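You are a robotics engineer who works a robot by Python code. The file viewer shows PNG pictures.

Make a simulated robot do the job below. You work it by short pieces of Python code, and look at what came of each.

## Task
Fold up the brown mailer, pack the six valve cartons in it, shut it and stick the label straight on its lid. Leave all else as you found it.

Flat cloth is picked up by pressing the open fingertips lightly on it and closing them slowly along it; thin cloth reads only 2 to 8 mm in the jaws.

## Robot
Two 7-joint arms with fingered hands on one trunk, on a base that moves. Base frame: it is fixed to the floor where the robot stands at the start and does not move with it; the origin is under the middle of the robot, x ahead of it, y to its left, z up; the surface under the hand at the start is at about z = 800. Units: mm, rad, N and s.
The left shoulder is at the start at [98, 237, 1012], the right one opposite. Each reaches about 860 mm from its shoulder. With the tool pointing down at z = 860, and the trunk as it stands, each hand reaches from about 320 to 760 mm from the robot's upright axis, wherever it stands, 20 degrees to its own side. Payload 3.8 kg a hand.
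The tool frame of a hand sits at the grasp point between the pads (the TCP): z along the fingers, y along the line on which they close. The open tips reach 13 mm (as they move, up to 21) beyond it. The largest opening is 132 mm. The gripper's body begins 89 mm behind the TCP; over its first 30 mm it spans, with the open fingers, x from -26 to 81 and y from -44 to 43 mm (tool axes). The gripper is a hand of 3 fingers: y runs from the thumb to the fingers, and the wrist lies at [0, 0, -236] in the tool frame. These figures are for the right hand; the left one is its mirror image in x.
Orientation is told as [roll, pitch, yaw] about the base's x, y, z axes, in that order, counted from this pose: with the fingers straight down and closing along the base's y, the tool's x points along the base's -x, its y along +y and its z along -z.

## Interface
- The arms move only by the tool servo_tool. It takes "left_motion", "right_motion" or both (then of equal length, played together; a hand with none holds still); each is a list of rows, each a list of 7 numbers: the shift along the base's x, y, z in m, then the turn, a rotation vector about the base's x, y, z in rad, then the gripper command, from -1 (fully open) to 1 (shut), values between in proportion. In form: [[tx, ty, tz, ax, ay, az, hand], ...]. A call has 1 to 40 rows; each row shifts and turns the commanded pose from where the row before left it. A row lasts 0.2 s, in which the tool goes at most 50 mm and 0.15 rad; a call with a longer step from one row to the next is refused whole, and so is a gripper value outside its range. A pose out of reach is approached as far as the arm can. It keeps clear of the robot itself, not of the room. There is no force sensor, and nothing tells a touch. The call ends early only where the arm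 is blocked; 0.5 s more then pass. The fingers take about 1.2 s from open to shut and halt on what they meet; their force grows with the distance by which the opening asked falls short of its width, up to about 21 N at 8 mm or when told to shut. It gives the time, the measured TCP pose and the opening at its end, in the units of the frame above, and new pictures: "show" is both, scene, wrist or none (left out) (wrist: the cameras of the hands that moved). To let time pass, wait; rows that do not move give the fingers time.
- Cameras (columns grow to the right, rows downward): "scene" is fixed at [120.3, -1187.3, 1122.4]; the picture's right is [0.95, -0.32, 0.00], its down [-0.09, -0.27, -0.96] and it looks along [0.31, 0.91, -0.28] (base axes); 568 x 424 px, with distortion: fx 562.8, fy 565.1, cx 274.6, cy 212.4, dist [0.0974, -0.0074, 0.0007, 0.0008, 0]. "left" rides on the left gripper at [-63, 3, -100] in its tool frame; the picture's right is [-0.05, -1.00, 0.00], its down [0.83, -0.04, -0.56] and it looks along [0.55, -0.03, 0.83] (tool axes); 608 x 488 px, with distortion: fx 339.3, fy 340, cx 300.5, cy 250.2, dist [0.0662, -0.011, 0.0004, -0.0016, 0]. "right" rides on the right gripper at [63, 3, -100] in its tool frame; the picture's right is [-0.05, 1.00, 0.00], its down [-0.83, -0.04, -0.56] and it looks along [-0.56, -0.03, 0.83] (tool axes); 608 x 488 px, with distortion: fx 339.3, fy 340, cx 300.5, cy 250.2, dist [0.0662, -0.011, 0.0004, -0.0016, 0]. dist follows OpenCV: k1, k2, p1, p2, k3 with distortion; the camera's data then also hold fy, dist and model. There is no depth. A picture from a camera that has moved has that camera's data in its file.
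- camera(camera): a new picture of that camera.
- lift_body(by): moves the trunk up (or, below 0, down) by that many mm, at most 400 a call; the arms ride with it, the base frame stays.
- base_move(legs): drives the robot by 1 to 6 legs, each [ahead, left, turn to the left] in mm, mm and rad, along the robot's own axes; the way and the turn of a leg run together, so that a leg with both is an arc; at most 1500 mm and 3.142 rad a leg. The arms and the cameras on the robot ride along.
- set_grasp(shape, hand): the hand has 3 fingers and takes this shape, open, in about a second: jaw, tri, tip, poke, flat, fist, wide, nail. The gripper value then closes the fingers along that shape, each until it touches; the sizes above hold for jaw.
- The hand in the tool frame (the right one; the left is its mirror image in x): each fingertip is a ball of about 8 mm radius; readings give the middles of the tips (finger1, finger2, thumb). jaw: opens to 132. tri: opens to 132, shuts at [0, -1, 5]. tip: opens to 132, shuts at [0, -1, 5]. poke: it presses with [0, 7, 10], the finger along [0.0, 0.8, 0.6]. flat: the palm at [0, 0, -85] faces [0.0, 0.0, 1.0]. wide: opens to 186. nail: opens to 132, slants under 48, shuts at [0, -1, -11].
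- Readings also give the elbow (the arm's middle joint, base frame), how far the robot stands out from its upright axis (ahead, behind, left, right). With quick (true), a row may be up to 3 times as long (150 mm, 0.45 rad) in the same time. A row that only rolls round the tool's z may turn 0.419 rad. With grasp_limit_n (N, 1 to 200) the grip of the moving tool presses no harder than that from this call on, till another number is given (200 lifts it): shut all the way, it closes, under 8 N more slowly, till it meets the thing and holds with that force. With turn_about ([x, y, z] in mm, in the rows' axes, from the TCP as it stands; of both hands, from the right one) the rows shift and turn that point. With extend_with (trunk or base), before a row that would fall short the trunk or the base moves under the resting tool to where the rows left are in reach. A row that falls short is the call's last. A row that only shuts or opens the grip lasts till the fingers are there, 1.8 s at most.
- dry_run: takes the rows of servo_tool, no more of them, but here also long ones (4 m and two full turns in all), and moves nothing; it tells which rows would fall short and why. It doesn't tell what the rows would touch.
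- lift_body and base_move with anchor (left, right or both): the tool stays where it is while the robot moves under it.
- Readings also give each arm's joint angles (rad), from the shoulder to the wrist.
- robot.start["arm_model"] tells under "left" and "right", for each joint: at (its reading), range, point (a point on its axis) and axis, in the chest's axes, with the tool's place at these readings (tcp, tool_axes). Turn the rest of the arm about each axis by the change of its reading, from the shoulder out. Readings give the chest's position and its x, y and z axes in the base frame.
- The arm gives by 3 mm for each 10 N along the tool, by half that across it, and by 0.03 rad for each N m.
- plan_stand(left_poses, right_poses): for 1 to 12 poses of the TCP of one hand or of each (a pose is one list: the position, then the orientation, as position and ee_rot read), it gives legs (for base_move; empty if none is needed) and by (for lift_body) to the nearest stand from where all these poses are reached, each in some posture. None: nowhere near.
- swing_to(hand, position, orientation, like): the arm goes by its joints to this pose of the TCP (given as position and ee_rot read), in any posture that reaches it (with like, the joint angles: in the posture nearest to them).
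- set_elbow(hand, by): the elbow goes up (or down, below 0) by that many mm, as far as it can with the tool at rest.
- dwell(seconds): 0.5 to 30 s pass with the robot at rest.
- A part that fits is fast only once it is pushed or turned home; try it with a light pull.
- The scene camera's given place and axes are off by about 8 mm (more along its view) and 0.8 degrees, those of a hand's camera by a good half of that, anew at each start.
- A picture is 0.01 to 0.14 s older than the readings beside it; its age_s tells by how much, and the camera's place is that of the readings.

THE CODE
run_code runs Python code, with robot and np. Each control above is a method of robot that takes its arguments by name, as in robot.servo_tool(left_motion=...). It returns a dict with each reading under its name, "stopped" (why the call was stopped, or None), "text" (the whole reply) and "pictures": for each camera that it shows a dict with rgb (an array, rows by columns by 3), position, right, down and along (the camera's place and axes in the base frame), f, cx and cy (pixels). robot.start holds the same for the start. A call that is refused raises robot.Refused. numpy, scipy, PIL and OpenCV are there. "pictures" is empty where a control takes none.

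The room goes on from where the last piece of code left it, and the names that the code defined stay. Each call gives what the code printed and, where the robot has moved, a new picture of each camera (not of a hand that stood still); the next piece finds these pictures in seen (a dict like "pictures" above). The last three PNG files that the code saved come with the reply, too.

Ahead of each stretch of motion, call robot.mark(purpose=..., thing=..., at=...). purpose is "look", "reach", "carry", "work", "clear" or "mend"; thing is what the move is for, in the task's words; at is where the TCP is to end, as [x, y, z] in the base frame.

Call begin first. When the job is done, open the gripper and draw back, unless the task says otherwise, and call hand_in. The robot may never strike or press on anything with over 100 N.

Request:
begin()

```text
The code runs in /workdir/runs/start0.
t: 0.0
left_position: [430.3, 222.3, 899.2]
left_ee_rot: [0.001, 0.0, 0.0]
left_opening: 132.1
left_shape: jaw
left_fingertips: [[-11.6, 73.8, 5.5], [11.6, 73.8, 4.8], [0.1, -74.9, 4.1]]
left_joint angles: [1.63, 1.255, -0.532, 2.121, -1.37, 2.011, -0.304]
left_elbow: [323.2, 466.0, 1003.9]
right_position: [410.3, -156.5, 899.2]
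right_ee_rot: [0.001, -0.002, 0.0]
right_opening: 132.0
right_shape: jaw
right_fingertips: [[12.2, 73.3, 5.0], [-12.1, 73.9, 4.6], [0.3, -75.3, 3.3]]
right_joint angles: [1.772, 1.093, -0.654, 2.168, 1.791, -1.998, -0.068]
right_elbow: [366.7, -421.7, 1005.7]
trunk travel left (down, up): [-315.0, 167.0]
robot x, y, heading: [1.0, 2.5, -0.002]
stands out: [518.0, 286.0, 543.0, 497.0]
chest position: [53.7, -0.1, 1017.1]
chest axes: [[0.8516, 0.0, -0.5242], [0.0, 1.0, 0.0], [0.5242, 0.0, 0.8516]]
at 0 s; pictures: scene, right, left
```

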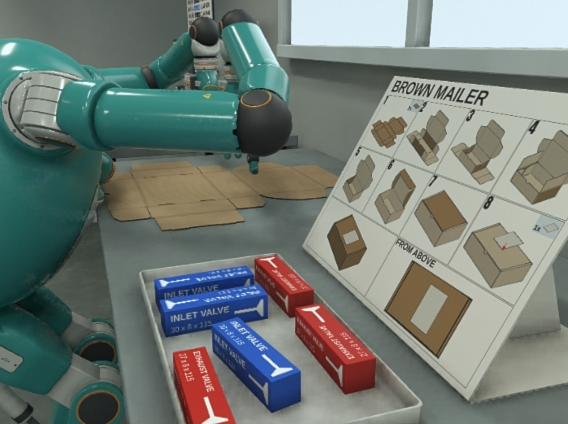

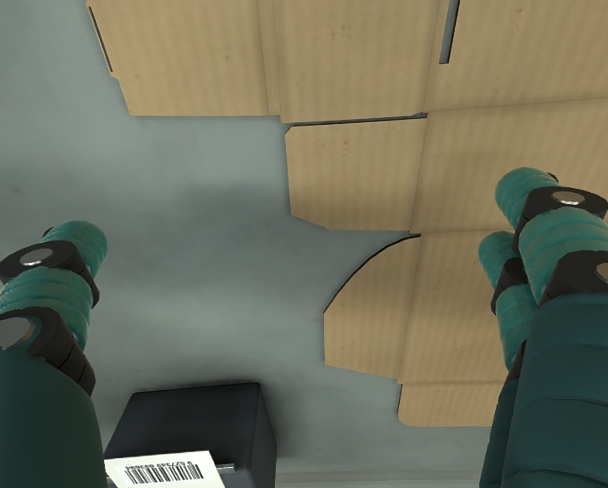

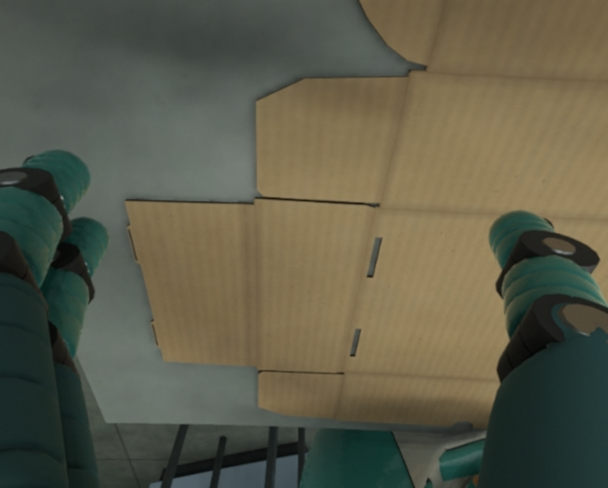

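```python
from PIL import Image
import cv2, os
print(os.getcwd(), os.listdir('.'))
S=robot.start
print(S.keys())
for k,v in S['pictures'].items():
    print(k,{a:b for a,b in v.items() if a!='rgb'})
print(S['arm_model'])
im=S['pictures']['scene']['rgb']
Image.fromarray(im[60:410,290:568]).resize((278*4,350*4),Image.BICUBIC).save('board.png')
Image.fromarray(im[130:260,80:360]).resize((280*5,130*5),Image.BICUBIC).save('blank.png')
Image.fromarray(im[230:424,120:440]).resize((320*4,194*4),Image.BICUBIC).save('tray.png')
```

```text
/workdir/runs/start0 ['now.json', '.link', '.new', '.mark', '.shown', 'printed.txt', 'pics']
dict_keys(['stopped', 'text', 't', 'left_position', 'left_ee_rot', 'left_opening', 'left_shape', 'left_fingertips', 'left_joint angles', 'left_elbow', 'right_position', 'right_ee_rot', 'right_opening', 'right_shape', 'right_fingertips', 'right_joint angles', 'right_elbow', 'trunk travel left (down, up)', 'robot x, y, heading', 'stands out', 'chest position', 'chest axes', 'pictures', 'arm_model'])
scene {'position': array([  120.3, -1187.3,  1122.4]), 'right': array([ 0.9468, -0.3217,  0.    ]), 'down': array([-0.0912, -0.2684, -0.959 ]), 'along': array([ 0.3086,  0.908 , -0.2835]), 'f': 562.8, 'cx': 274.6, 'cy': 212.4, 'fy': 565.1, 'dist': array([ 0.0974, -0.0074,  0.0007,  0.0008,  0.    ]), 'model': 'radial', 'age_s': 0.048}
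right {'position': array([ 347.1, -153.4, 1000.2]), 'right': array([ 5.300e-02,  9.986e-01, -9.000e-04]), 'down': array([ 0.8293, -0.0434,  0.5572]), 'along': array([ 0.5564, -0.0303, -0.8304]), 'f': 339.3, 'cx': 300.5, 'cy': 250.2, 'fy': 340.0, 'dist': array([ 0.0662, -0.011 ,  0.0004, -0.0016,  0.    ]), 'model': 'radial', 'age_s': 0.041}
left {'position': array([493.1, 225.3, 999.7]), 'right': array([ 0.0525, -0.9986, -0.0014]), 'down': array([-0.8301, -0.0444,  0.5559]), 'along': array([-0.5553, -0.028 , -0.8312]), 'f': 339.3, 'cx': 300.5, 'cy': 250.2, 'fy': 340.0, 'dist': array([ 0.0662, -0.011 ,  0.0004, -0.0016,  0.    ]), 'model': 'radial', 'age_s': 0.02}
{'left': {'at': [1.63084, 1.25524, -0.53198, 2.12058, -1.37008, 2.00992, -0.30299], 'range': [[-1.15192, 2.96706], [-0.40143, 2.56563], [-2.56563, 2.56563], [0.03491, 2.51327], [-2.86234, 2.86234], [-2.00713, 2.00713], [-3.00197, 3.00197]], 'point': [[20.0, 173.9, 0.0], [40.4, 236.5, 20.7], [96.1, 311.0, 47.2], [236.9, 468.7, 131.6], [257.7, 397.5, 198.2], [259.2, 222.7, 300.2], [288.0, 222.7, 253.3]], 'axis': [[0.0, -0.9553, -0.2955], [-0.06, -0.295, 0.9536], [-0.5763, -0.7698, -0.2744], [0.7328, -0.3382, -0.5904], [-0.0073, 0.8638, -0.5038], [0.8128, 0.2986, 0.5002], [-0.5242, 0.0001, 0.8516]], 'slides': [False, False, False, False, False, False, False], 'tcp': [383.0, 222.7, 98.9], 'tool_axes': [[-0.8516, -0.0003, -0.5242], [-0.0002, 1.0, -0.0003], [0.5242, -0.0001, -0.8516]]}, 'right': {'at': [1.77221, 1.09327, -0.65485, 2.16805, 1.79053, -1.99823, -0.06737], 'range': [[-1.15192, 2.96706], [-0.40143, 2.56563], [-2.56563, 2.56563], [0.03491, 2.51327], [-2.86234, 2.86234], [-2.00713, 2.00713], [-3.00197, 3.00197]], 'point': [[20.0, -173.9, 0.0], [40.0, -235.7, 23.4], [106.5, -297.5, 56.7], [269.5, -422.2, 155.2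], [274.9, -340.3, 211.8], [241.3, -156.5, 289.6], [270.3, -156.5, 242.8]], 'axis': [[0.0, -0.9553, 0.2955], [0.2, -0.2895, -0.936], [0.6873, -0.6394, 0.3446], [-0.6756, -0.3885, 0.6266], [-0.166, 0.9082, 0.3842], [0.8483, -0.0671, 0.5253], [0.5264, -0.0005, -0.8502]], 'slides': [False, False, False, False, False, False, False], 'tcp': [365.7, -156.6, 88.6], 'tool_axes': [[-0.8502, -0.0002, -0.5264], [0.0001, 1.0, -0.0006], [0.5264, -0.0005, -0.8502]]}}
at 0 s; pictures: board.png, blank.png, tray.png
```

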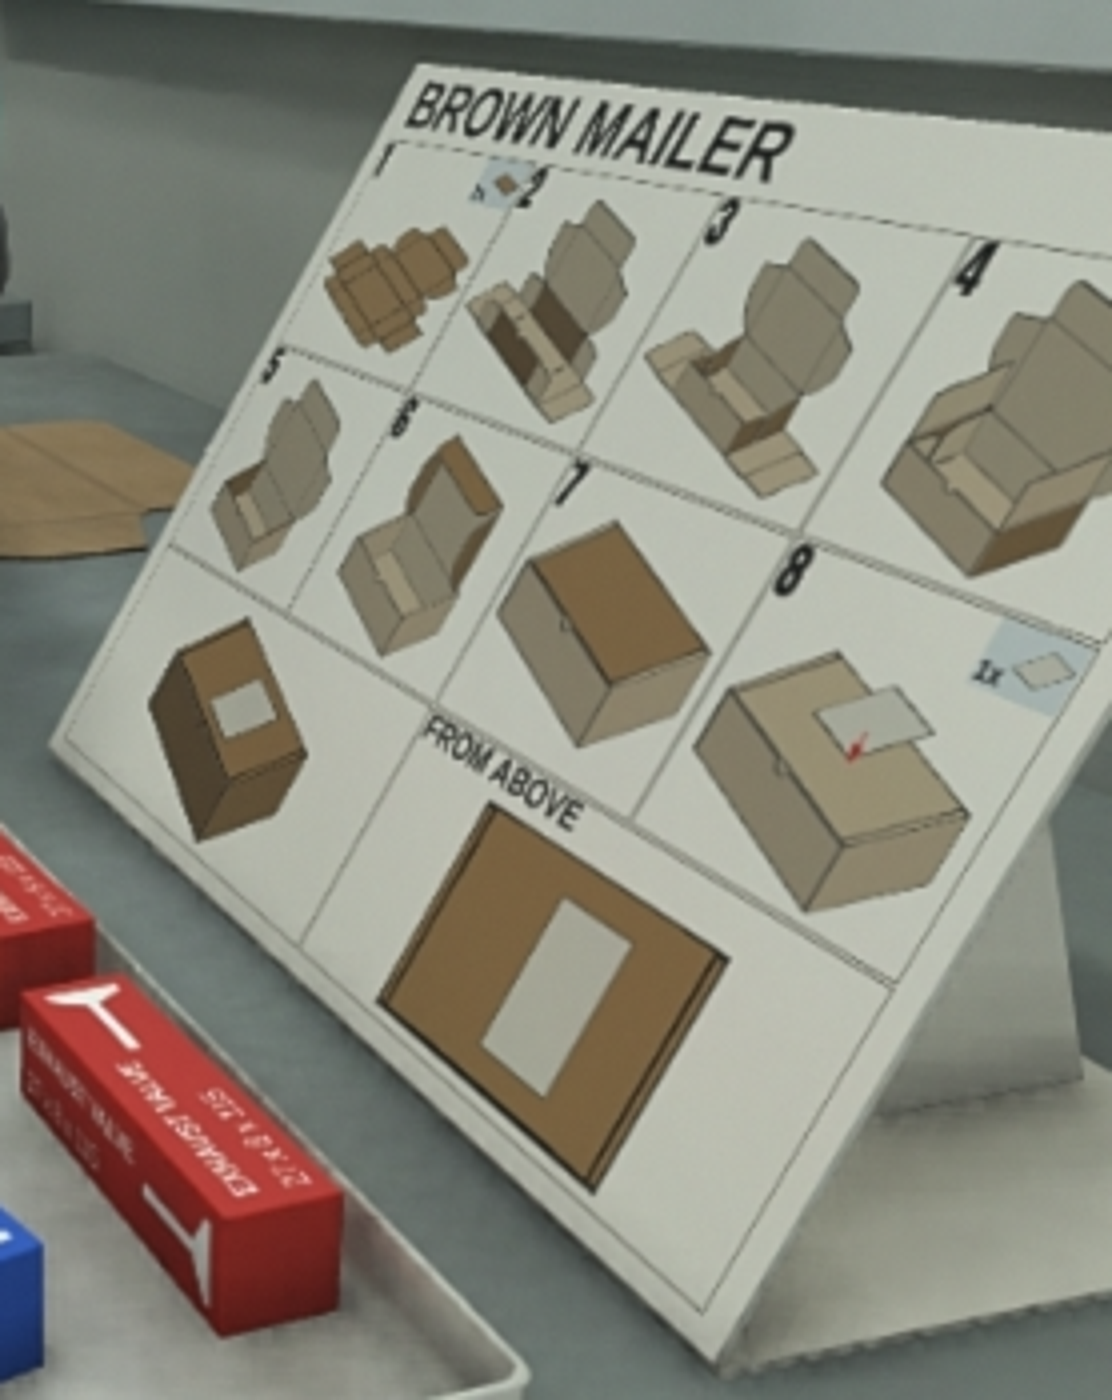

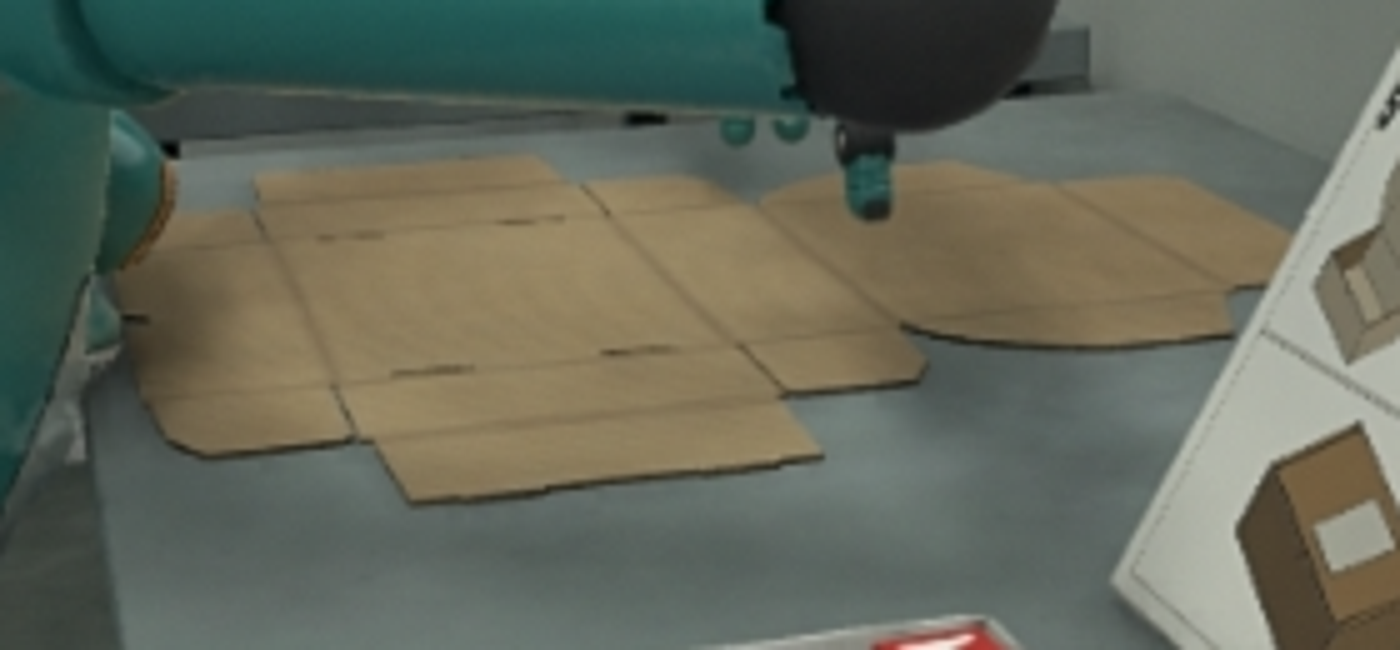

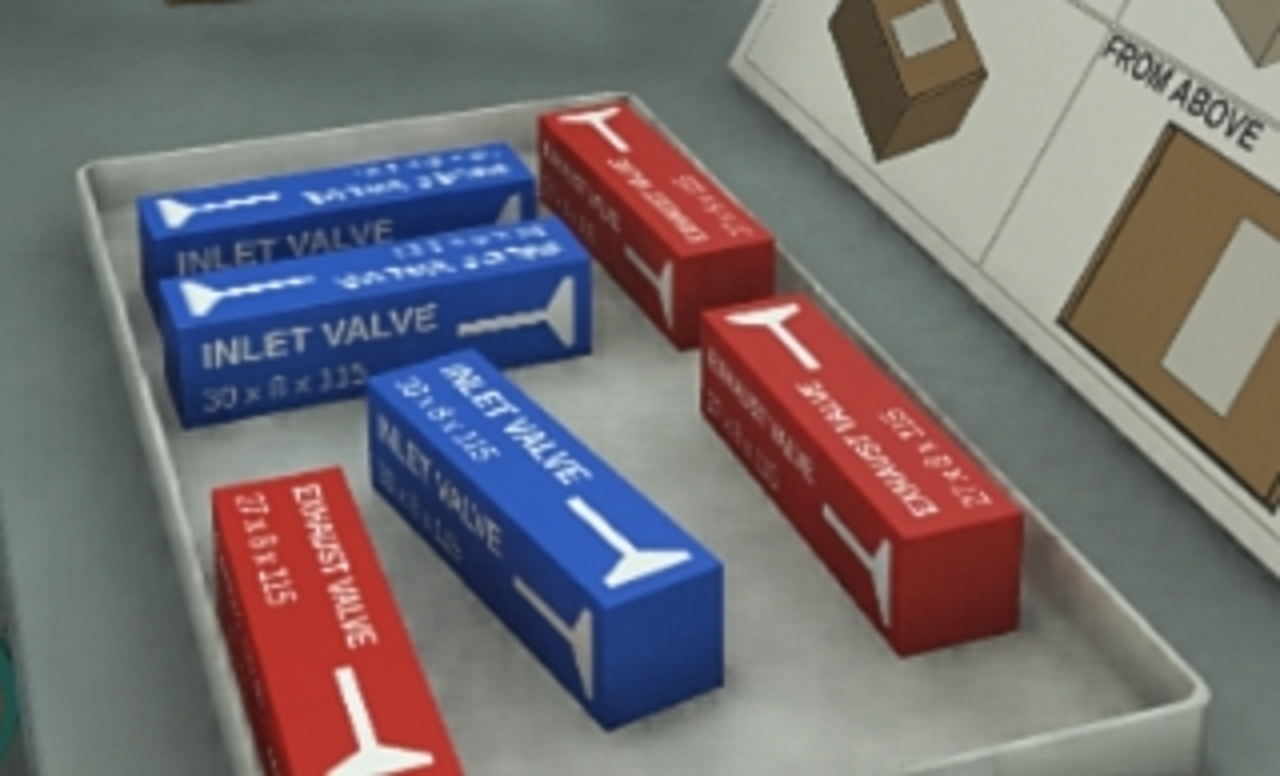

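```python
from scipy.spatial.transform import Rotation as Rot
def K_of(p): return np.array([[p['f'],0,p['cx']],[0,p['fy'],p['cy']],[0,0,1.]])
def Rc(p):
    R=np.array([p['right'],p['down'],p['along']],float)
    u,_,vt=np.linalg.svd(R); return u@vt
def proj(p,X):
    X=np.asarray(X,float); sh=X.shape[:-1]
    Y=(X.reshape(-1,3)-p['position'])@Rc(p).T
    z=np.where(Y[:,2]>1,Y[:,2],np.nan)
    x=Y[:,0]/z;y=Y[:,1]/z
    k1,k2,p1,p2,k3=p['dist'];r2=x*x+y*y
    r2=np.where(r2>2.6,np.nan,r2)
    d=1+k1*r2+k2*r2**2+k3*r2**3
    xd=x*d+2*p1*x*y+p2*(r2+2*x*x); yd=y*d+p1*(r2+2*y*y)+2*p2*x*y
    return np.stack([xd*p['f']+p['cx'],yd*p['fy']+p['cy']],-1).reshape(*sh,2)
def ray(p,uv):
    uv=np.asarray(uv,float).reshape(-1,1,2)
    n=cv2.undistortPointsIter(uv,K_of(p),np.array(p['dist'],float),None,None,(3,50,1e-9)).reshape(-1,2)
    d=np.c_[n,np.ones(len(n))]@Rc(p)
    return d/np.linalg.norm(d,axis=1,keepdims=True)
def onz(p,uv,z=800):
    d=ray(p,uv); t=(z-p['position'][2])/d[:,2]
    return p['position']+d*t[:,None]
def onplane(p,uv,P0,n):
    d=ray(p,uv); n=np.array(n,float); t=((np.array(P0)-p['position'])@n)/(d@n)
    return p['position']+d*t[:,None]
def tri(obs):
    A=np.zeros((3,3));b=np.zeros(3)
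    for p,uv in obs:
        d=ray(p,uv)[0];M=np.eye(3)-np.outer(d,d);A+=M;b+=M@p['position']
    X=np.linalg.solve(A,b)
    return X,[np.round(proj(p,X)-uv,1) for p,uv in obs]
def ortho(p,x0,x1,y0,y1,z=800,s=2,grid=50):
    # picture: up = +x, left = +y
    xs=x1-np.arange(int((x1-x0)*s))/s; ys=y1-np.arange(int((y1-y0)*s))/s
    X,Y=np.meshgrid(xs,ys,indexing='ij')
    uv=np.nan_to_num(proj(p,np.stack([X,Y,np.full_like(X,z)],-1)),nan=-100).astype(np.float32)
    o=cv2.remap(p['rgb'],uv[...,0],uv[...,1],cv2.INTER_CUBIC)
    if grid:
        for x in range(int(np.ceil(x0/grid))*grid,int(x1),grid):
            r=int((x1-x)*s); cv2.putText(o,str(x),(0,r),0,0.4,(255,255,0),1)
            for y in range(int(np.ceil(y0/grid))*grid,int(y1),grid):
                c=int((y1-y)*s); cv2.drawMarker(o,(c,r),(255,0,0),cv2.MARKER_CROSS,7,1)
        for y in range(int(np.ceil(y0/grid))*grid,int(y1),grid):
            c=int((y1-y)*s); cv2.putText(o,str(y),(c-10,12),0,0.4,(255,255,0),1)
    return o
def save(n,a): Image.fromarray(a).save(n)
P0=S['pictures']
a=ortho(P0['left'],150,800,-400,400,803,1.5);b=ortho(P0['right'],150,800,-400,400,803,1.5)
m=(a.sum(-1)>0)[...,None]
save('o1.png',np.where(np.arange(a.shape[1])[None,:,None]<(400-20)*1.5,a,b))
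save('o2.png',ortho(P0['scene'],150,850,-800,450,803,1.0))
src=np.float32([[290+418/4,60+65/4],[290+50/4,60+745/4],[290+722/4,60+1372/4],[610,100]])
# fourth corner: intersection of top and right edges
def line(a,b): return np.cross([*a,1],[*b,1])
q=np.cross(line((418,65),(1112,133)),line((722,1372),(1112,690)));q=q[:2]/q[2];src[3]=[290+q[0]/4,60+q[1]/4]
H=cv2.getPerspectiveTransform(src,np.float32([[0,0],[0,1000],[1400,1000],[1400,0]]))
save('board.png',cv2.warpPerspective(im,H,(1400,1000),flags=cv2.INTER_CUBIC))
```

```text
at 0 s; pictures: o1.png, o2.png, board.png
```

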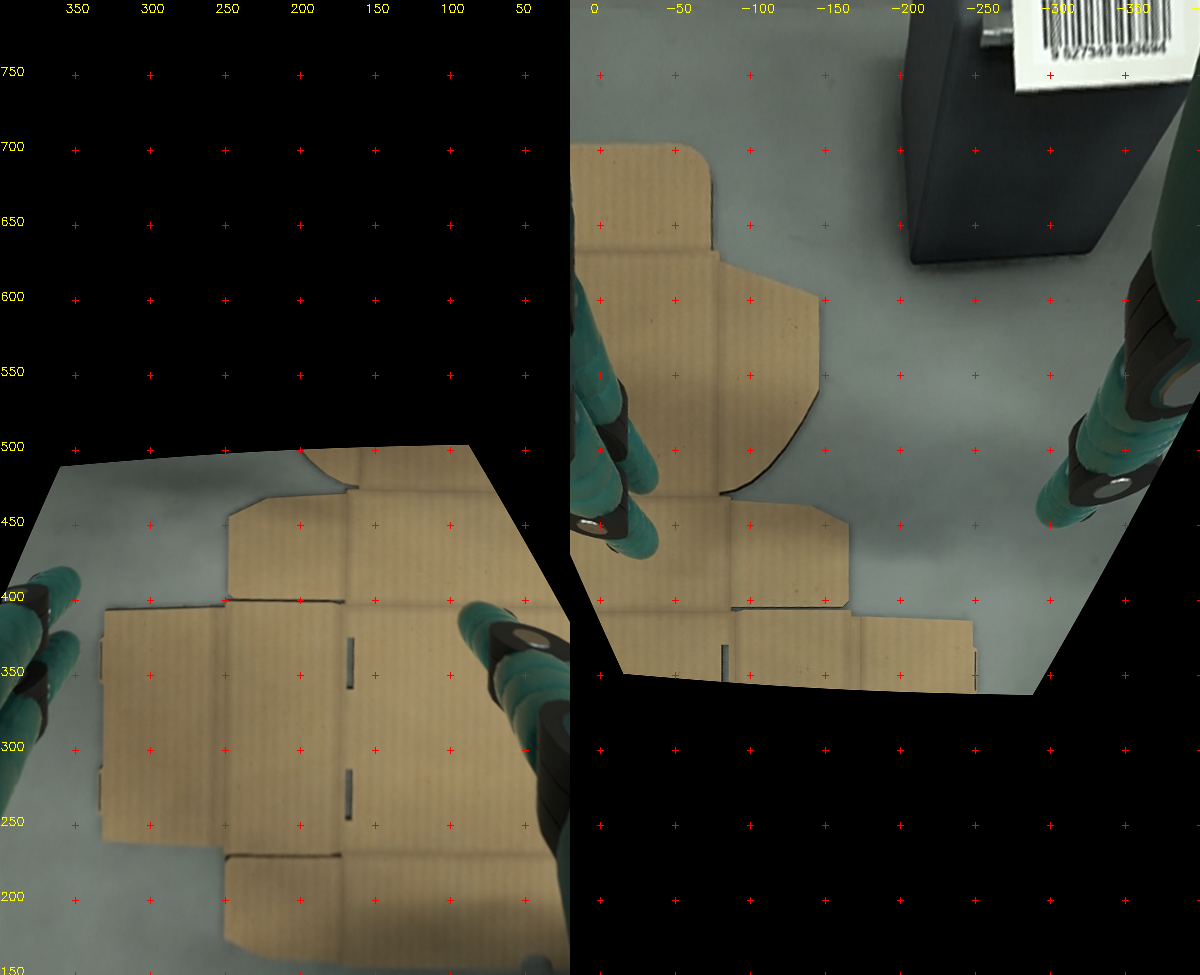

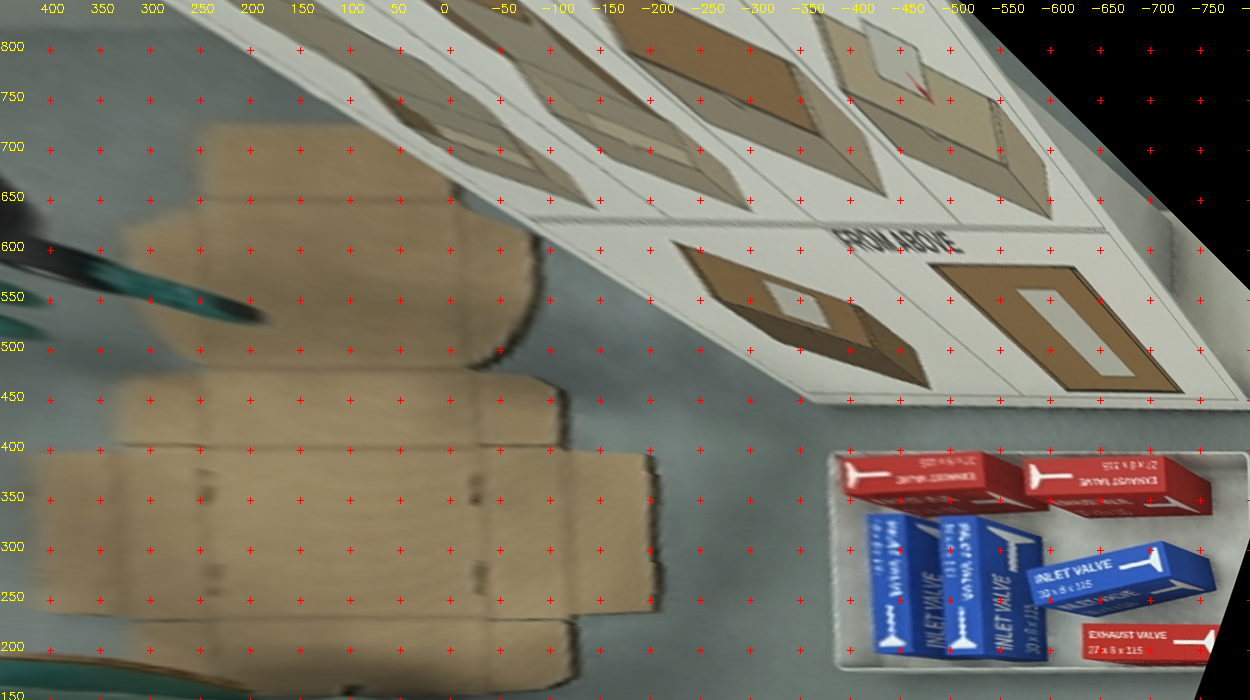

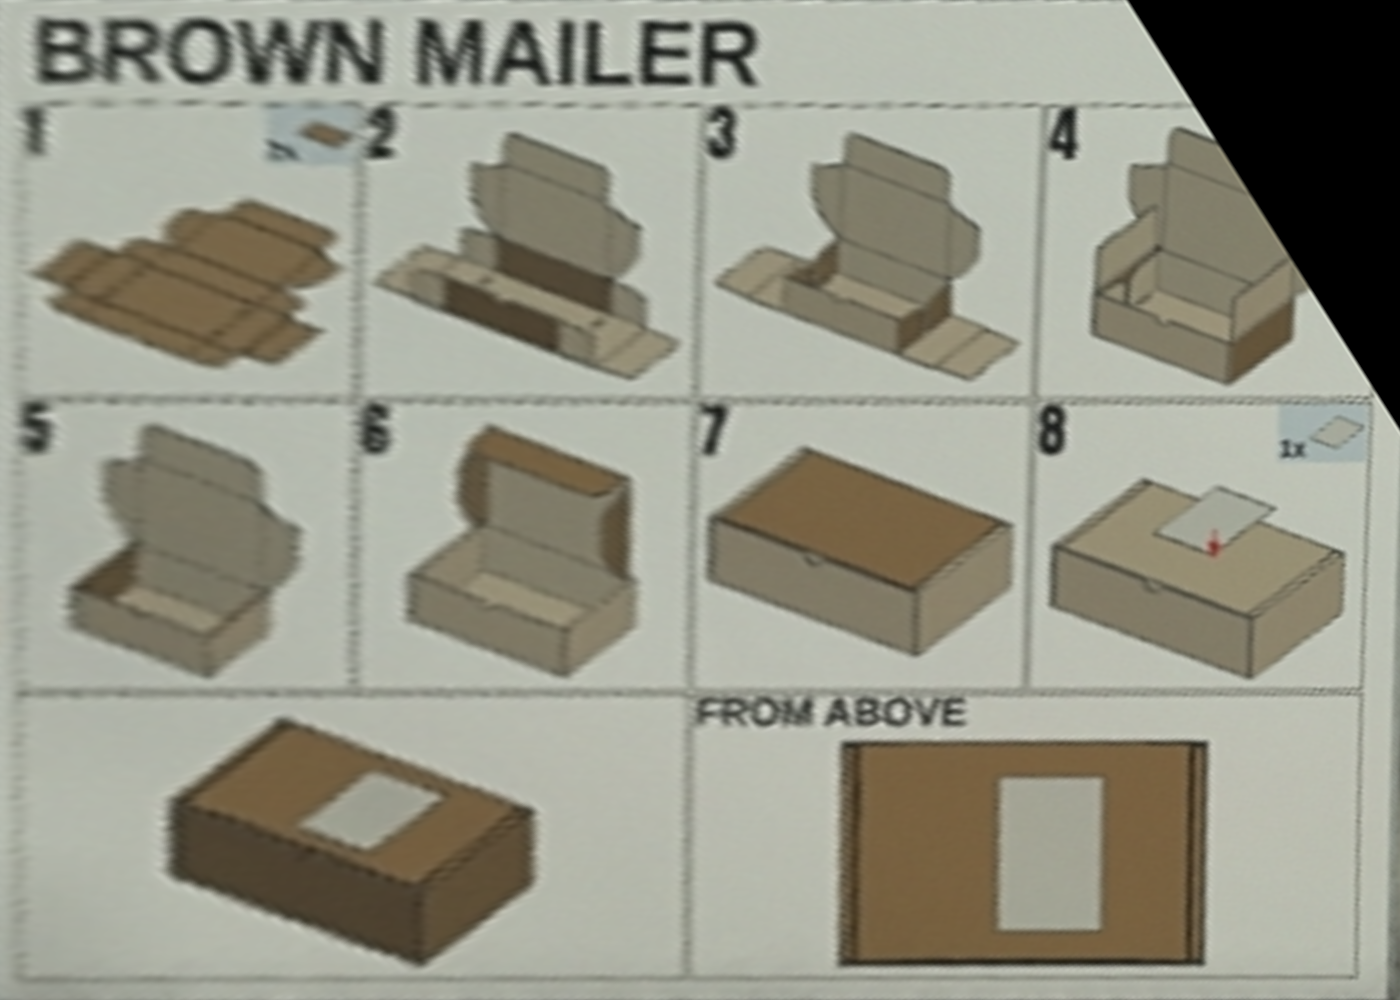

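```python
def crop(p,x0,y0,x1,y1,s=4):
    a=p['rgb'] if isinstance(p,dict) else p
    return np.array(Image.fromarray(a[y0:y1,x0:x1]).resize(((x1-x0)*s,(y1-y0)*s),Image.BICUBIC))
save('a.png',crop(P0['right'],260,90,608,440,4))
save('b.png',crop(P0['left'],0,130,400,488,3))
save('c.png',crop(P0['right'],0,190,300,488,4))
print(onz(P0['left'],[[105,422],[300,428],[480,432],[80,365]],800))
print(onz(P0['scene'],[[97,208],[103,260],[112,330],[125,420]],800))
print(os.listdir('pics'))
```

```text
[[139.74003129 405.78335363 800.        ]
 [133.59207356 207.0653456  800.        ]
 [141.01893881  18.03510259 800.        ]
 [228.51797309 405.42918529 800.        ]]
[[ 135.5509577    -6.71530029  800.        ]
 [ 133.4240581  -315.497268    800.        ]
 [ 133.27634754 -553.62017207  800.        ]
 [ 134.94474845 -728.47652584  800.        ]]
['001_scene.png', '001_right.png', '000_scene.png', '000_left.json', '001_right.json', '000_left.png', '000_scene.json', '000_right.png', '001_left.png', '001_left.json', '001_scene.json', '000_right.json']
at 0 s; pictures: a.png, b.png, c.png
```

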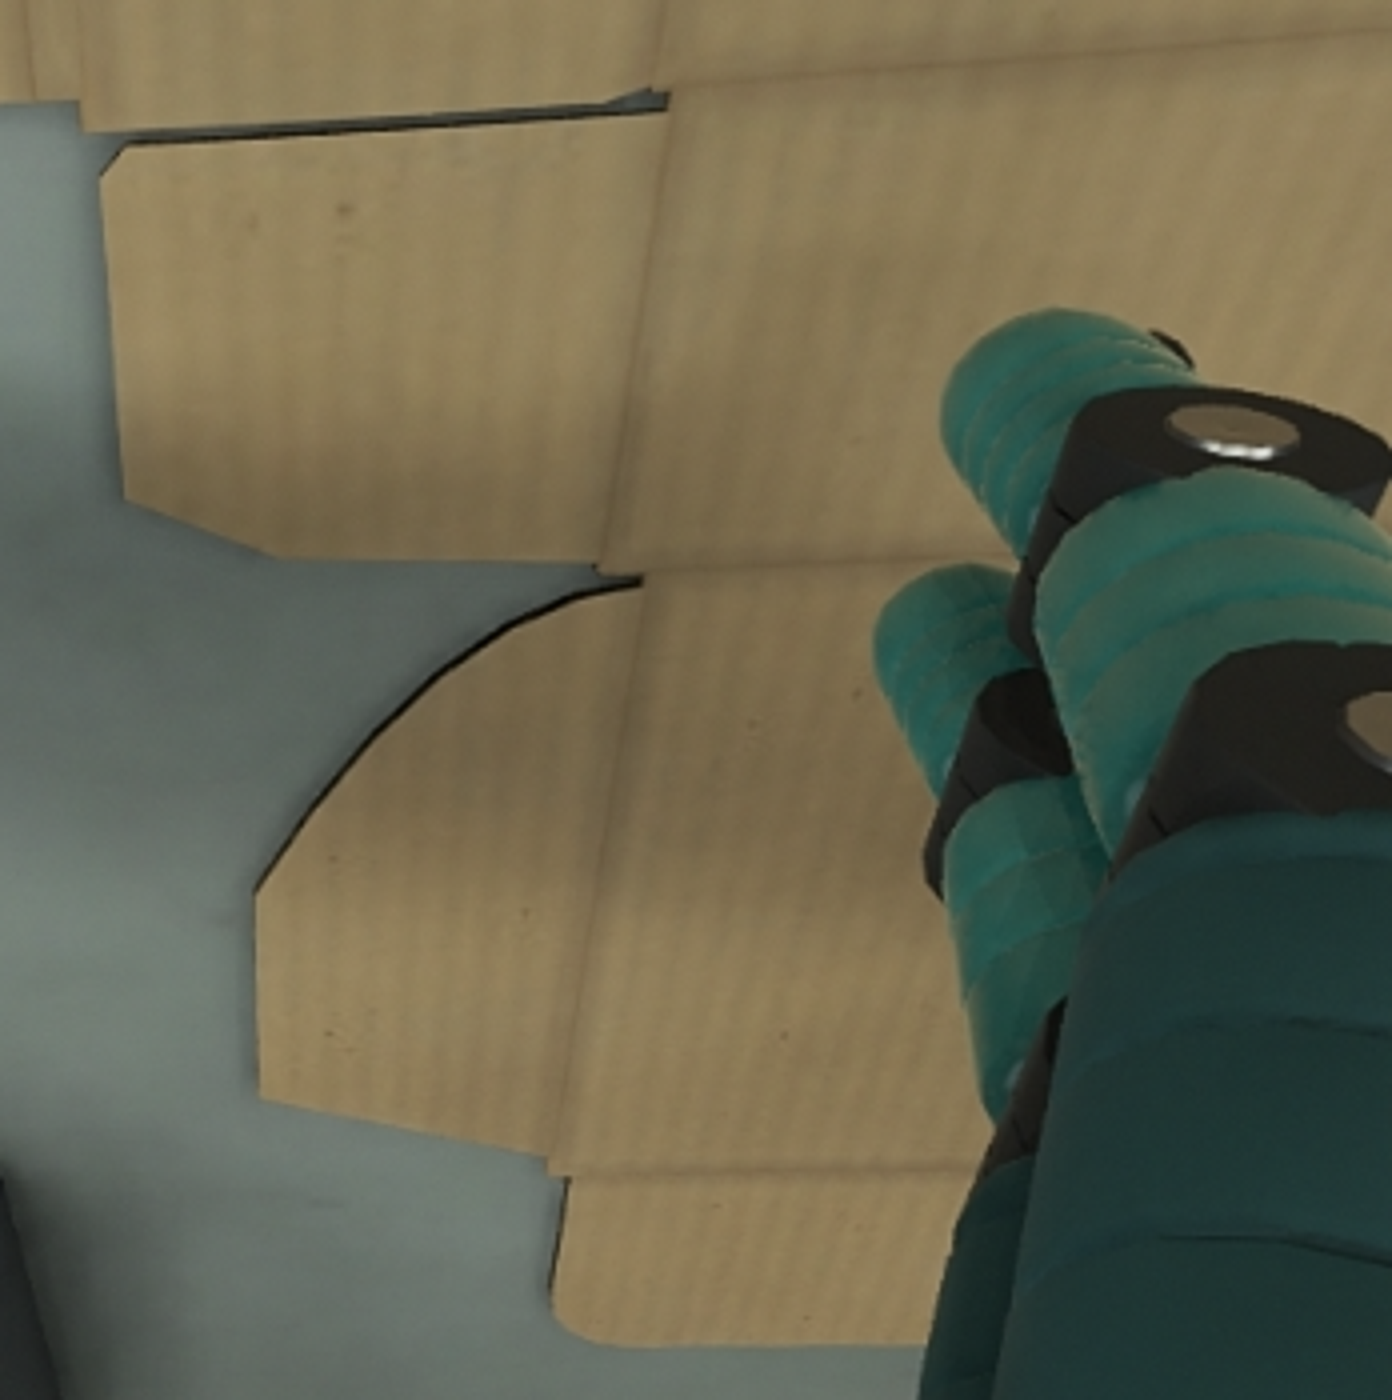

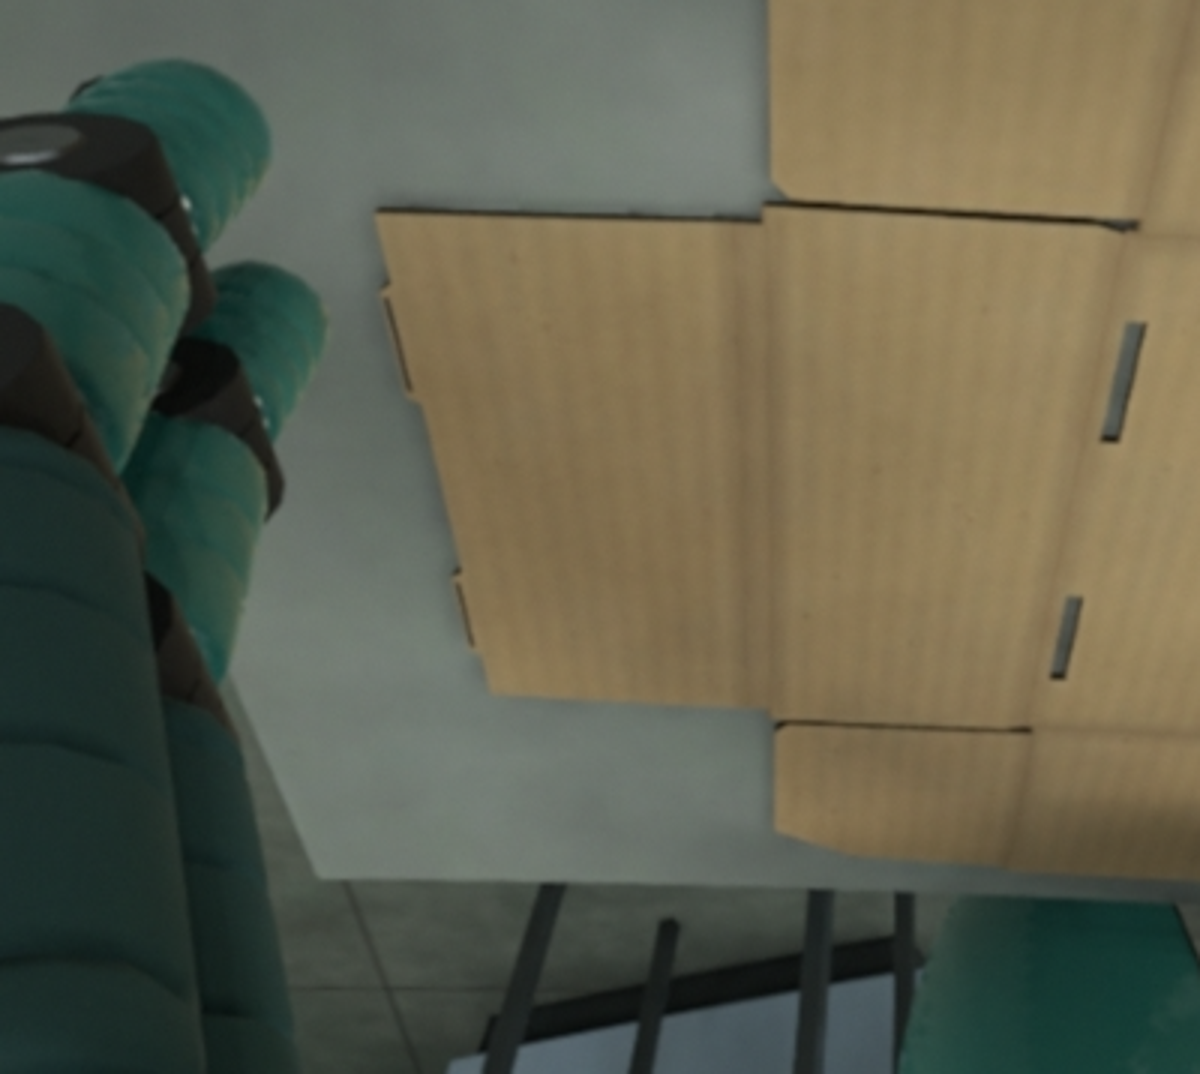

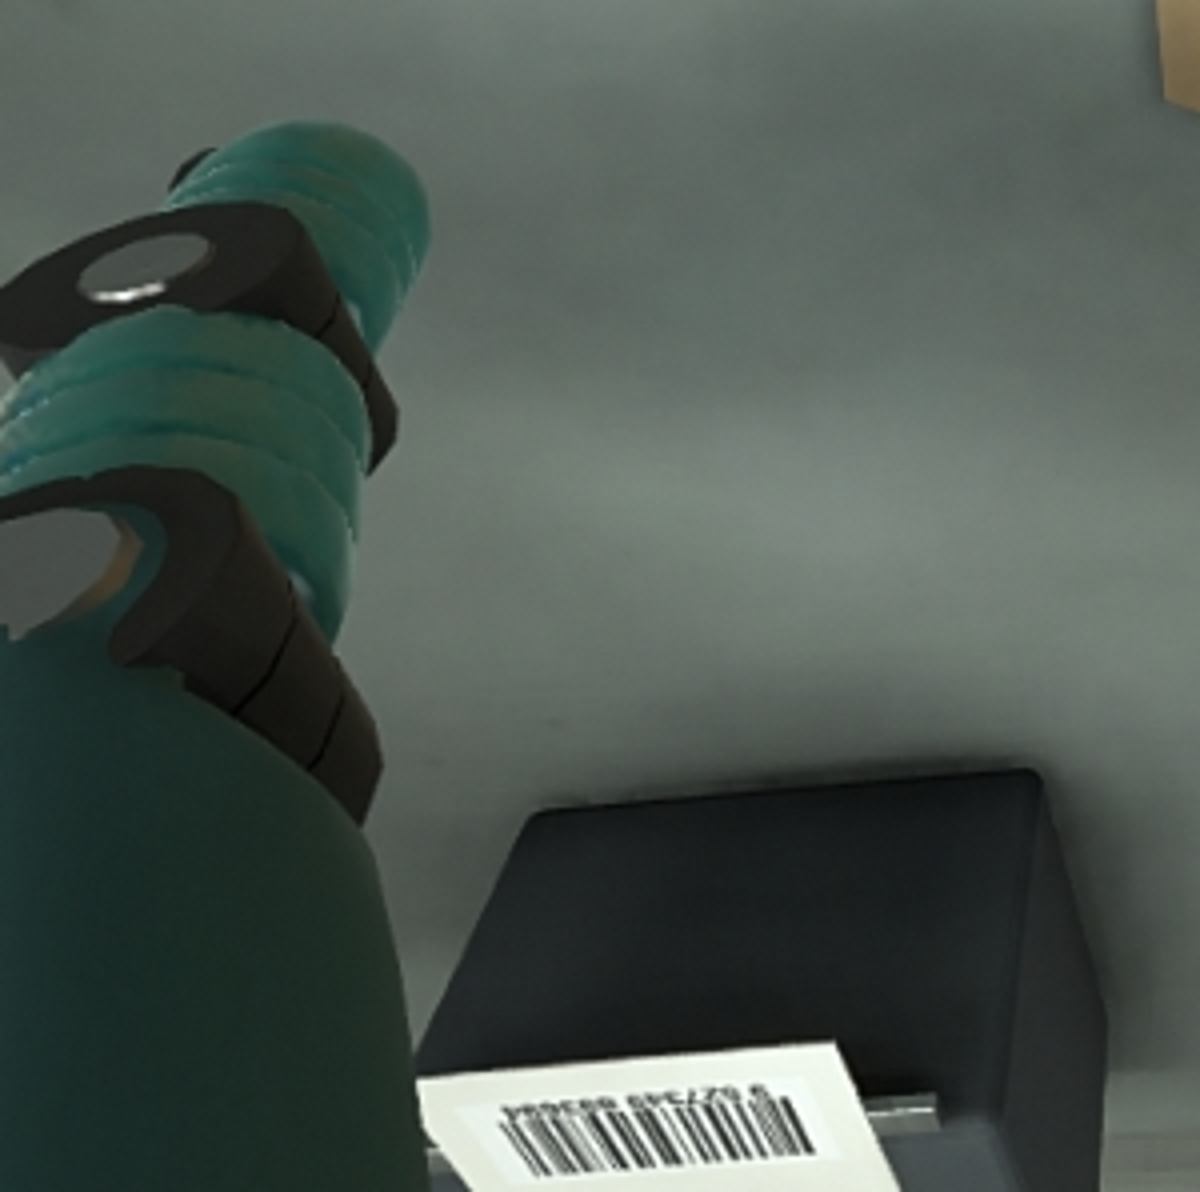

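```python
print(onz(P0['left'],[[150,485],[165,470],[300,443],[185,425],[222,437],[273,428]],0))
print(onz(P0['left'],[[150,485],[165,470],[300,443],[185,425],[222,437],[273,428]],200))
save('a.png',crop(P0['left'],80,400,608,488,3))
save('b.png',crop(P0['scene'],0,0,330,424,3))
from scipy.optimize import least_squares
AM=S['arm_model']
R0=np.diag([-1.,1,-1])
def R_of(rpy): return Rot.from_euler('xyz',rpy).as_matrix()@R0
def rpy_of(R): return Rot.from_matrix(R@R0.T).as_euler('xyz')
def chest(st): 
    A=np.array(st['chest axes'],float).T; u,_,vt=np.linalg.svd(A); return np.array(st['chest position'],float),u@vt
def fk(h,q,ch,full=False):
    m=AM[h];R=np.eye(3);t=np.zeros(3);pts=[]
    for i in range(7):
        a=np.array(m['axis'][i]);a=a/np.linalg.norm(a);p=np.array(m['point'][i])
        pts.append(R@p+t)
        Ri=Rot.from_rotvec(a*(q[i]-m['at'][i])).as_matrix()
        t=R@(p-Ri@p)+t;R=R@Ri
    P=ch[1]@(R@np.array(m['tcp'])+t)+ch[0]; Q=ch[1]@R@np.array(m['tool_axes']).T
    if full: return P,Q,np.array(pts)@ch[1].T+ch[0]
    return P,Q
for h in ('left','right'):
    P,Q,pts=fk(h,S[h+'_joint angles'],chest(S),True);print(h,P.round(1),Q.round(3),pts.round(0))
print(robot.plan_stand(left_poses=[[150,120,810,0,-0.7,0]],right_poses=[[300,-20,810,0,0,0]]))
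print(robot.plan_stand(left_poses=[[260,120,810,0,0,0],[313,330,810,-0.6,0,0],[570,230,810,-0.6,0,0]],right_poses=[[260,-20,810,0,0,0],[313,-250,810,0.6,0,0],[150,-20,810,0,-0.7,0]]))
```

```text
[[-1.95448697e+03  1.02276028e+03 -1.13686838e-13]
 [-1.77013758e+03  9.05878931e+02  1.13686838e-13]
 [-1.45336024e+03  1.26248388e+02 -1.13686838e-13]
 [-1.29945573e+03  7.34665476e+02 -1.13686838e-13]
 [-1.40972342e+03  5.51354419e+02  0.00000000e+00]
 [-1.31344185e+03  2.77122235e+02  0.00000000e+00]]
[[-1464.82267848   863.2203595    200.        ]
 [-1317.35422656   769.72229791   200.        ]
 [-1063.95137114   146.06465512   200.        ]
 [ -940.83700222   632.76180959   200.        ]
 [-1029.04453478   486.12396596   200.        ]
 [ -952.02505357   266.75467749   200.        ]]
left [431.4 222.8 900.2] [[-1.     0.001 -0.001]
 [ 0.001  1.     0.001]
 [ 0.001  0.001 -1.   ]] [[  71.  174. 1007.]
 [  99.  236. 1014.]
 [ 160.  311. 1007.]
 [ 324.  469. 1005.]
 [ 377.  397. 1051.]
 [ 432.  223. 1137.]
 [ 432.  223. 1082.]]
right [ 411.5 -156.5  901. ] [[-1.    -0.001  0.002]
 [-0.001  1.     0.   ]
 [-0.002  0.    -1.   ]] [[  71. -174. 1007.]
 [ 100. -236. 1016.]
 [ 174. -298. 1010.]
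 [ 365. -422. 1008.]
 [ 399. -340. 1053.]
 [ 411. -157. 1137.]
 [ 411. -157. 1082.]]
{'stopped': None, 'text': 'legs: []\nby: -300.0', 'legs': [], 'by': -300.0, 'pictures': {}}
{'stopped': None, 'text': 'legs: [[-150.0, 75.0, 0.0], [0.0, 0.0, -0.524]]\nby: -200.0', 'legs': [[-150.0, 75.0, 0.0], [0.0, 0.0, -0.524]], 'by': -200.0, 'pictures': {}}
at 0 s; pictures: scene, a.png, b.png
```

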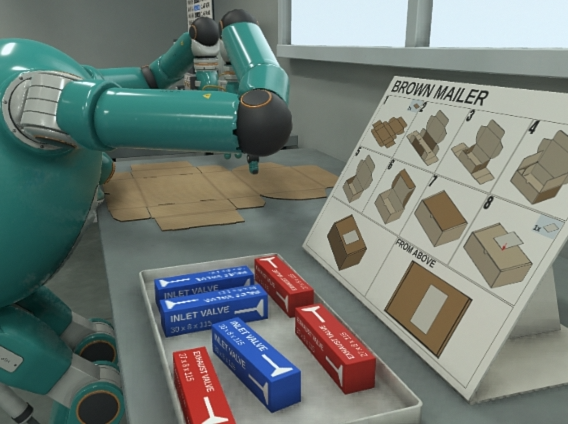

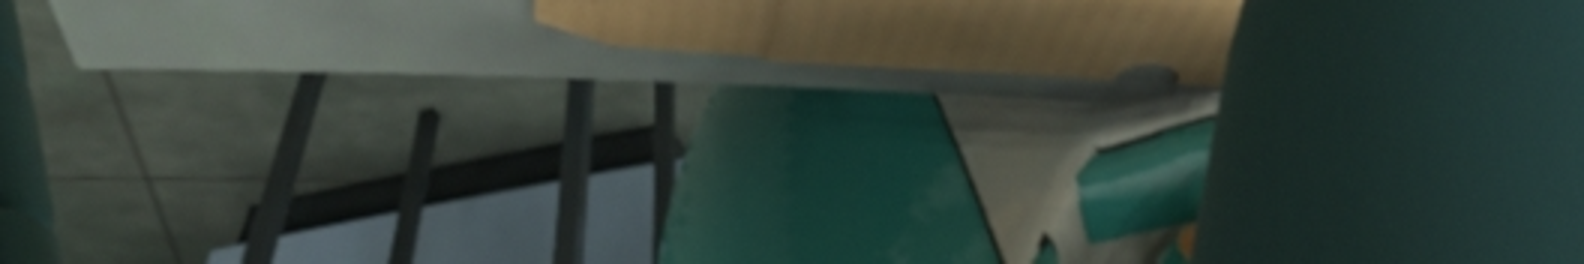

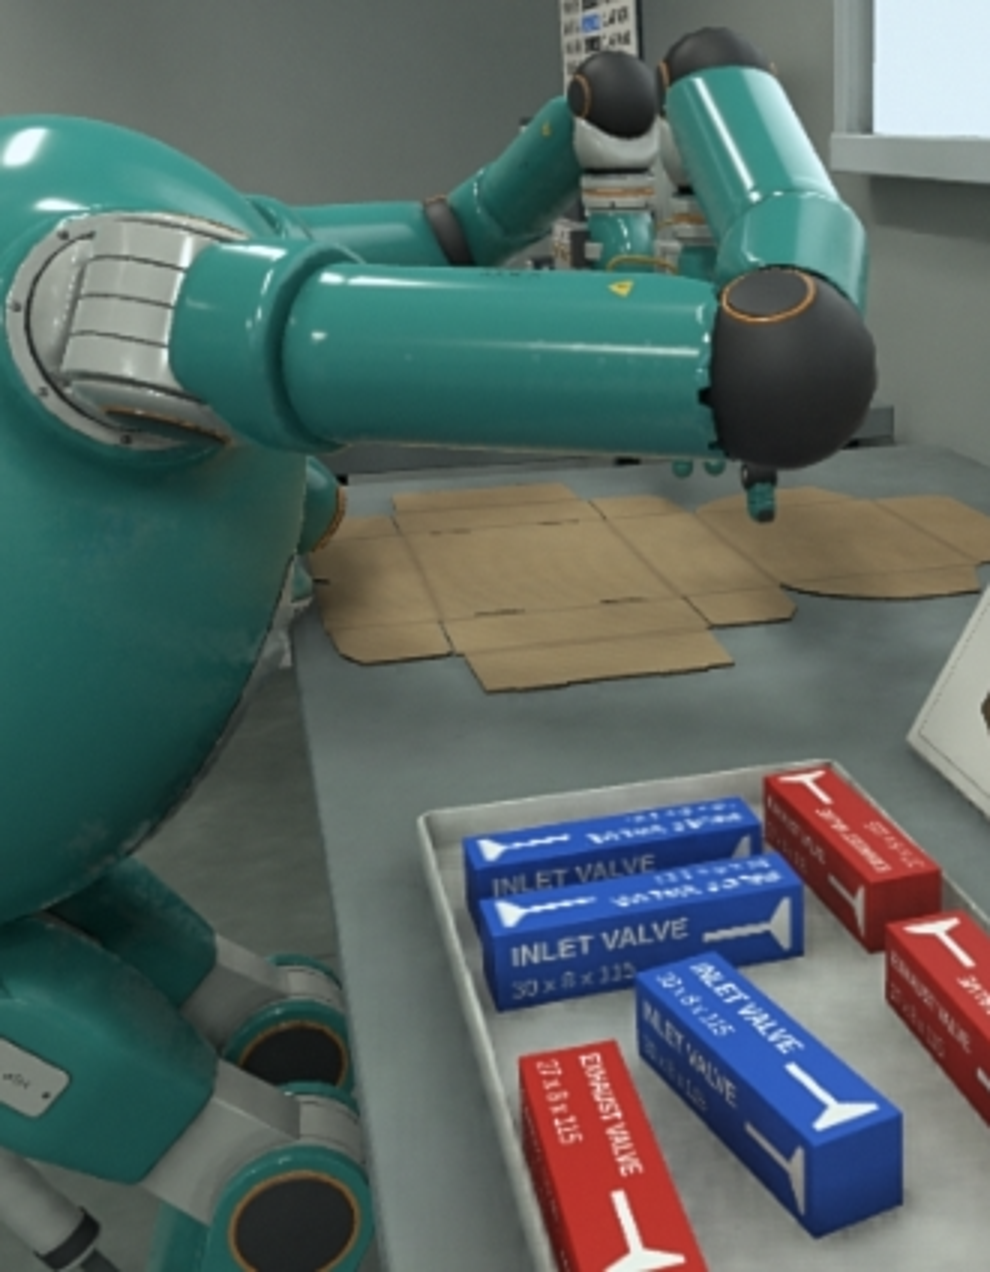

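```python
ST=dict(S); LOG=[]; PICS=[]
def upd(r):
    global ST
    for k,v in r.items():
        if k not in('pictures','text'): ST[k]=v
    if r.get('stopped'): print('STOPPED',r['stopped'])
    return r
def snap(*cams):
    out={}
    for c in cams or ('scene','left','right'):
        r=robot.camera(camera=c); out[c]=r['pictures'][c]
    PICS.append((out,dict(ST))); return out
robot.mark(purpose='reach',thing='brown mailer',at=[410,-156,1049])
r=upd(robot.lift_body(by=150)); print(r['text'])
P1=snap()
```

```text
t: 2.4
left_position: [431.2, 222.8, 1046.2]
left_ee_rot: [-0.001, 0.004, 0.0]
left_opening: 132.1
left_shape: jaw
left_fingertips: [[-11.6, 73.8, 5.5], [11.6, 73.8, 4.8], [0.1, -74.9, 4.1]]
left_joint angles: [1.384, 1.112, -0.7, 1.911, -1.48, 1.948, -0.471]
left_elbow: [282.5, 454.4, 1170.9]
right_position: [411.3, -156.8, 1048.2]
right_ee_rot: [-0.004, 0.003, 0.0]
right_opening: 132.0
right_shape: jaw
right_fingertips: [[12.2, 73.3, 5.0], [-12.1, 73.9, 4.6], [0.3, -75.3, 3.3]]
right_joint angles: [1.471, 0.972, -0.764, 1.965, 1.677, -1.944, -0.262]
right_elbow: [310.2, -415.5, 1174.3]
trunk travel left (down, up): [-465.0, 17.0]
robot x, y, heading: [1.1, 2.5, -0.002]
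stands out: [520.0, 280.0, 530.0, 488.0]
chest position: [-0.9, -0.7, 1169.5]
chest axes: [[0.979, 0.0, -0.2038], [0.0, 1.0, 0.0], [0.2038, 0.0, 0.979]]
at 2 s; pictures: scene, right, left
```

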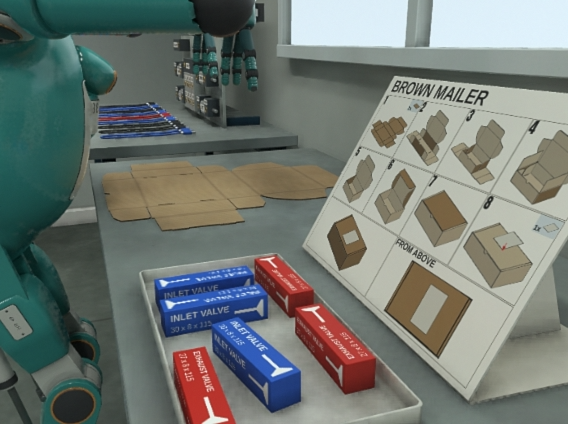

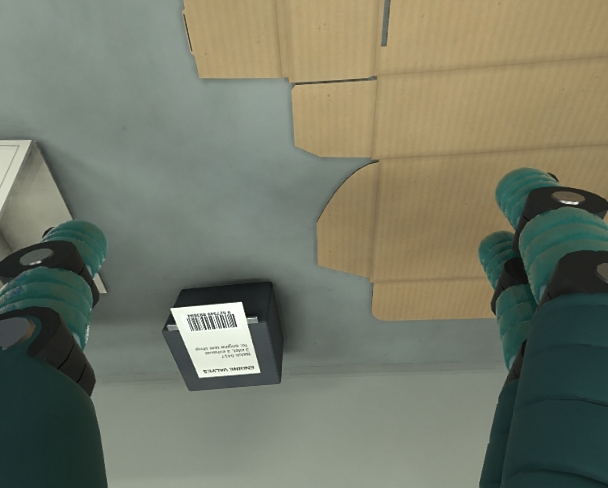

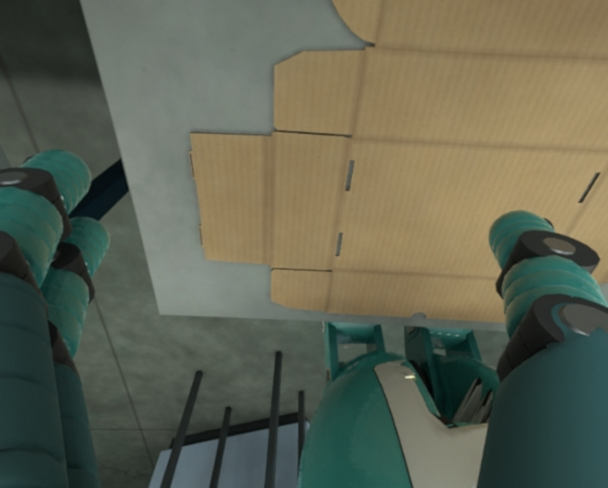

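```python
save('a.png',crop(P1['scene'],170,0,290,110,9))
a=ortho(P1['left'],100,800,-400,450,802,1.4);b=ortho(P1['right'],100,800,-400,450,802,1.4)
save('o1.png',a);save('o2.png',b)
for nm,u0,u1 in [('R inner wall corner',(130,115),(199,78)),('R ear chamfer',(291,214),(295,147)),('wing corner',(325,364),(317,265)),('wing root',(420,235),(378,161)),('label c',(209,451),(242,302)),('disp',(259,382),(272,282))]:
    print(nm,tri([(P0['right'],u0),(P1['right'],u1)]))
for nm,u0,u1 in [('L inner wall corner',(126,200),(191,132)),('near corner',(163,361),(205,260)),('ear',(256,100),(275,66)),('table corner',(106,423),(160,315))]:
    print(nm,tri([(P0['left'],u0),(P1['left'],u1)]))
```

```text
R inner wall corner (array([ 386.88661313, -248.94718722,  801.11677825]), [array([0.1, 0.1]), array([-0. , -0.1])])
R ear chamfer (array([ 453.49423122, -165.79528118,  797.33115966]), [array([-0.3, -0. ]), array([0.2, 0. ])])
wing corner (array([ 597.76722453, -146.27594785,  806.63478654]), [array([-1.1,  0.1]), array([ 0.8, -0.1])])
wing root (array([469.37764204, -81.00901052, 806.18891338]), [array([-0.7,  0.4]), array([ 0.4, -0.3])])
label c (array([ 589.03357387, -228.89585604,  879.27848475]), [array([-0.4, -0. ]), array([0.2, 0. ])])
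disp (array([ 624.6640102 , -206.68769067,  803.00594623]), [array([0.3, 0. ]), array([-0.2, -0. ])])
L inner wall corner (array([396.81843066, 327.15845452, 808.30134169]), [array([-1.3, -1. ]), array([0.7, 0.7])])
near corner (array([242.72759299, 331.24963996, 805.42378794]), [array([-0.4, -0.1]), array([0.3, 0.1])])
ear (array([457.79640454, 246.92041604, 809.26959448]), [array([-0.6, -0.4]), array([0.3, 0.3])])
table corner (array([143.6630174 , 402.67225713, 803.1375712 ]), [array([-0.3, -0.1]), array([0.2, 0.1])])
at 2 s; pictures: a.png, o1.png, o2.png
```

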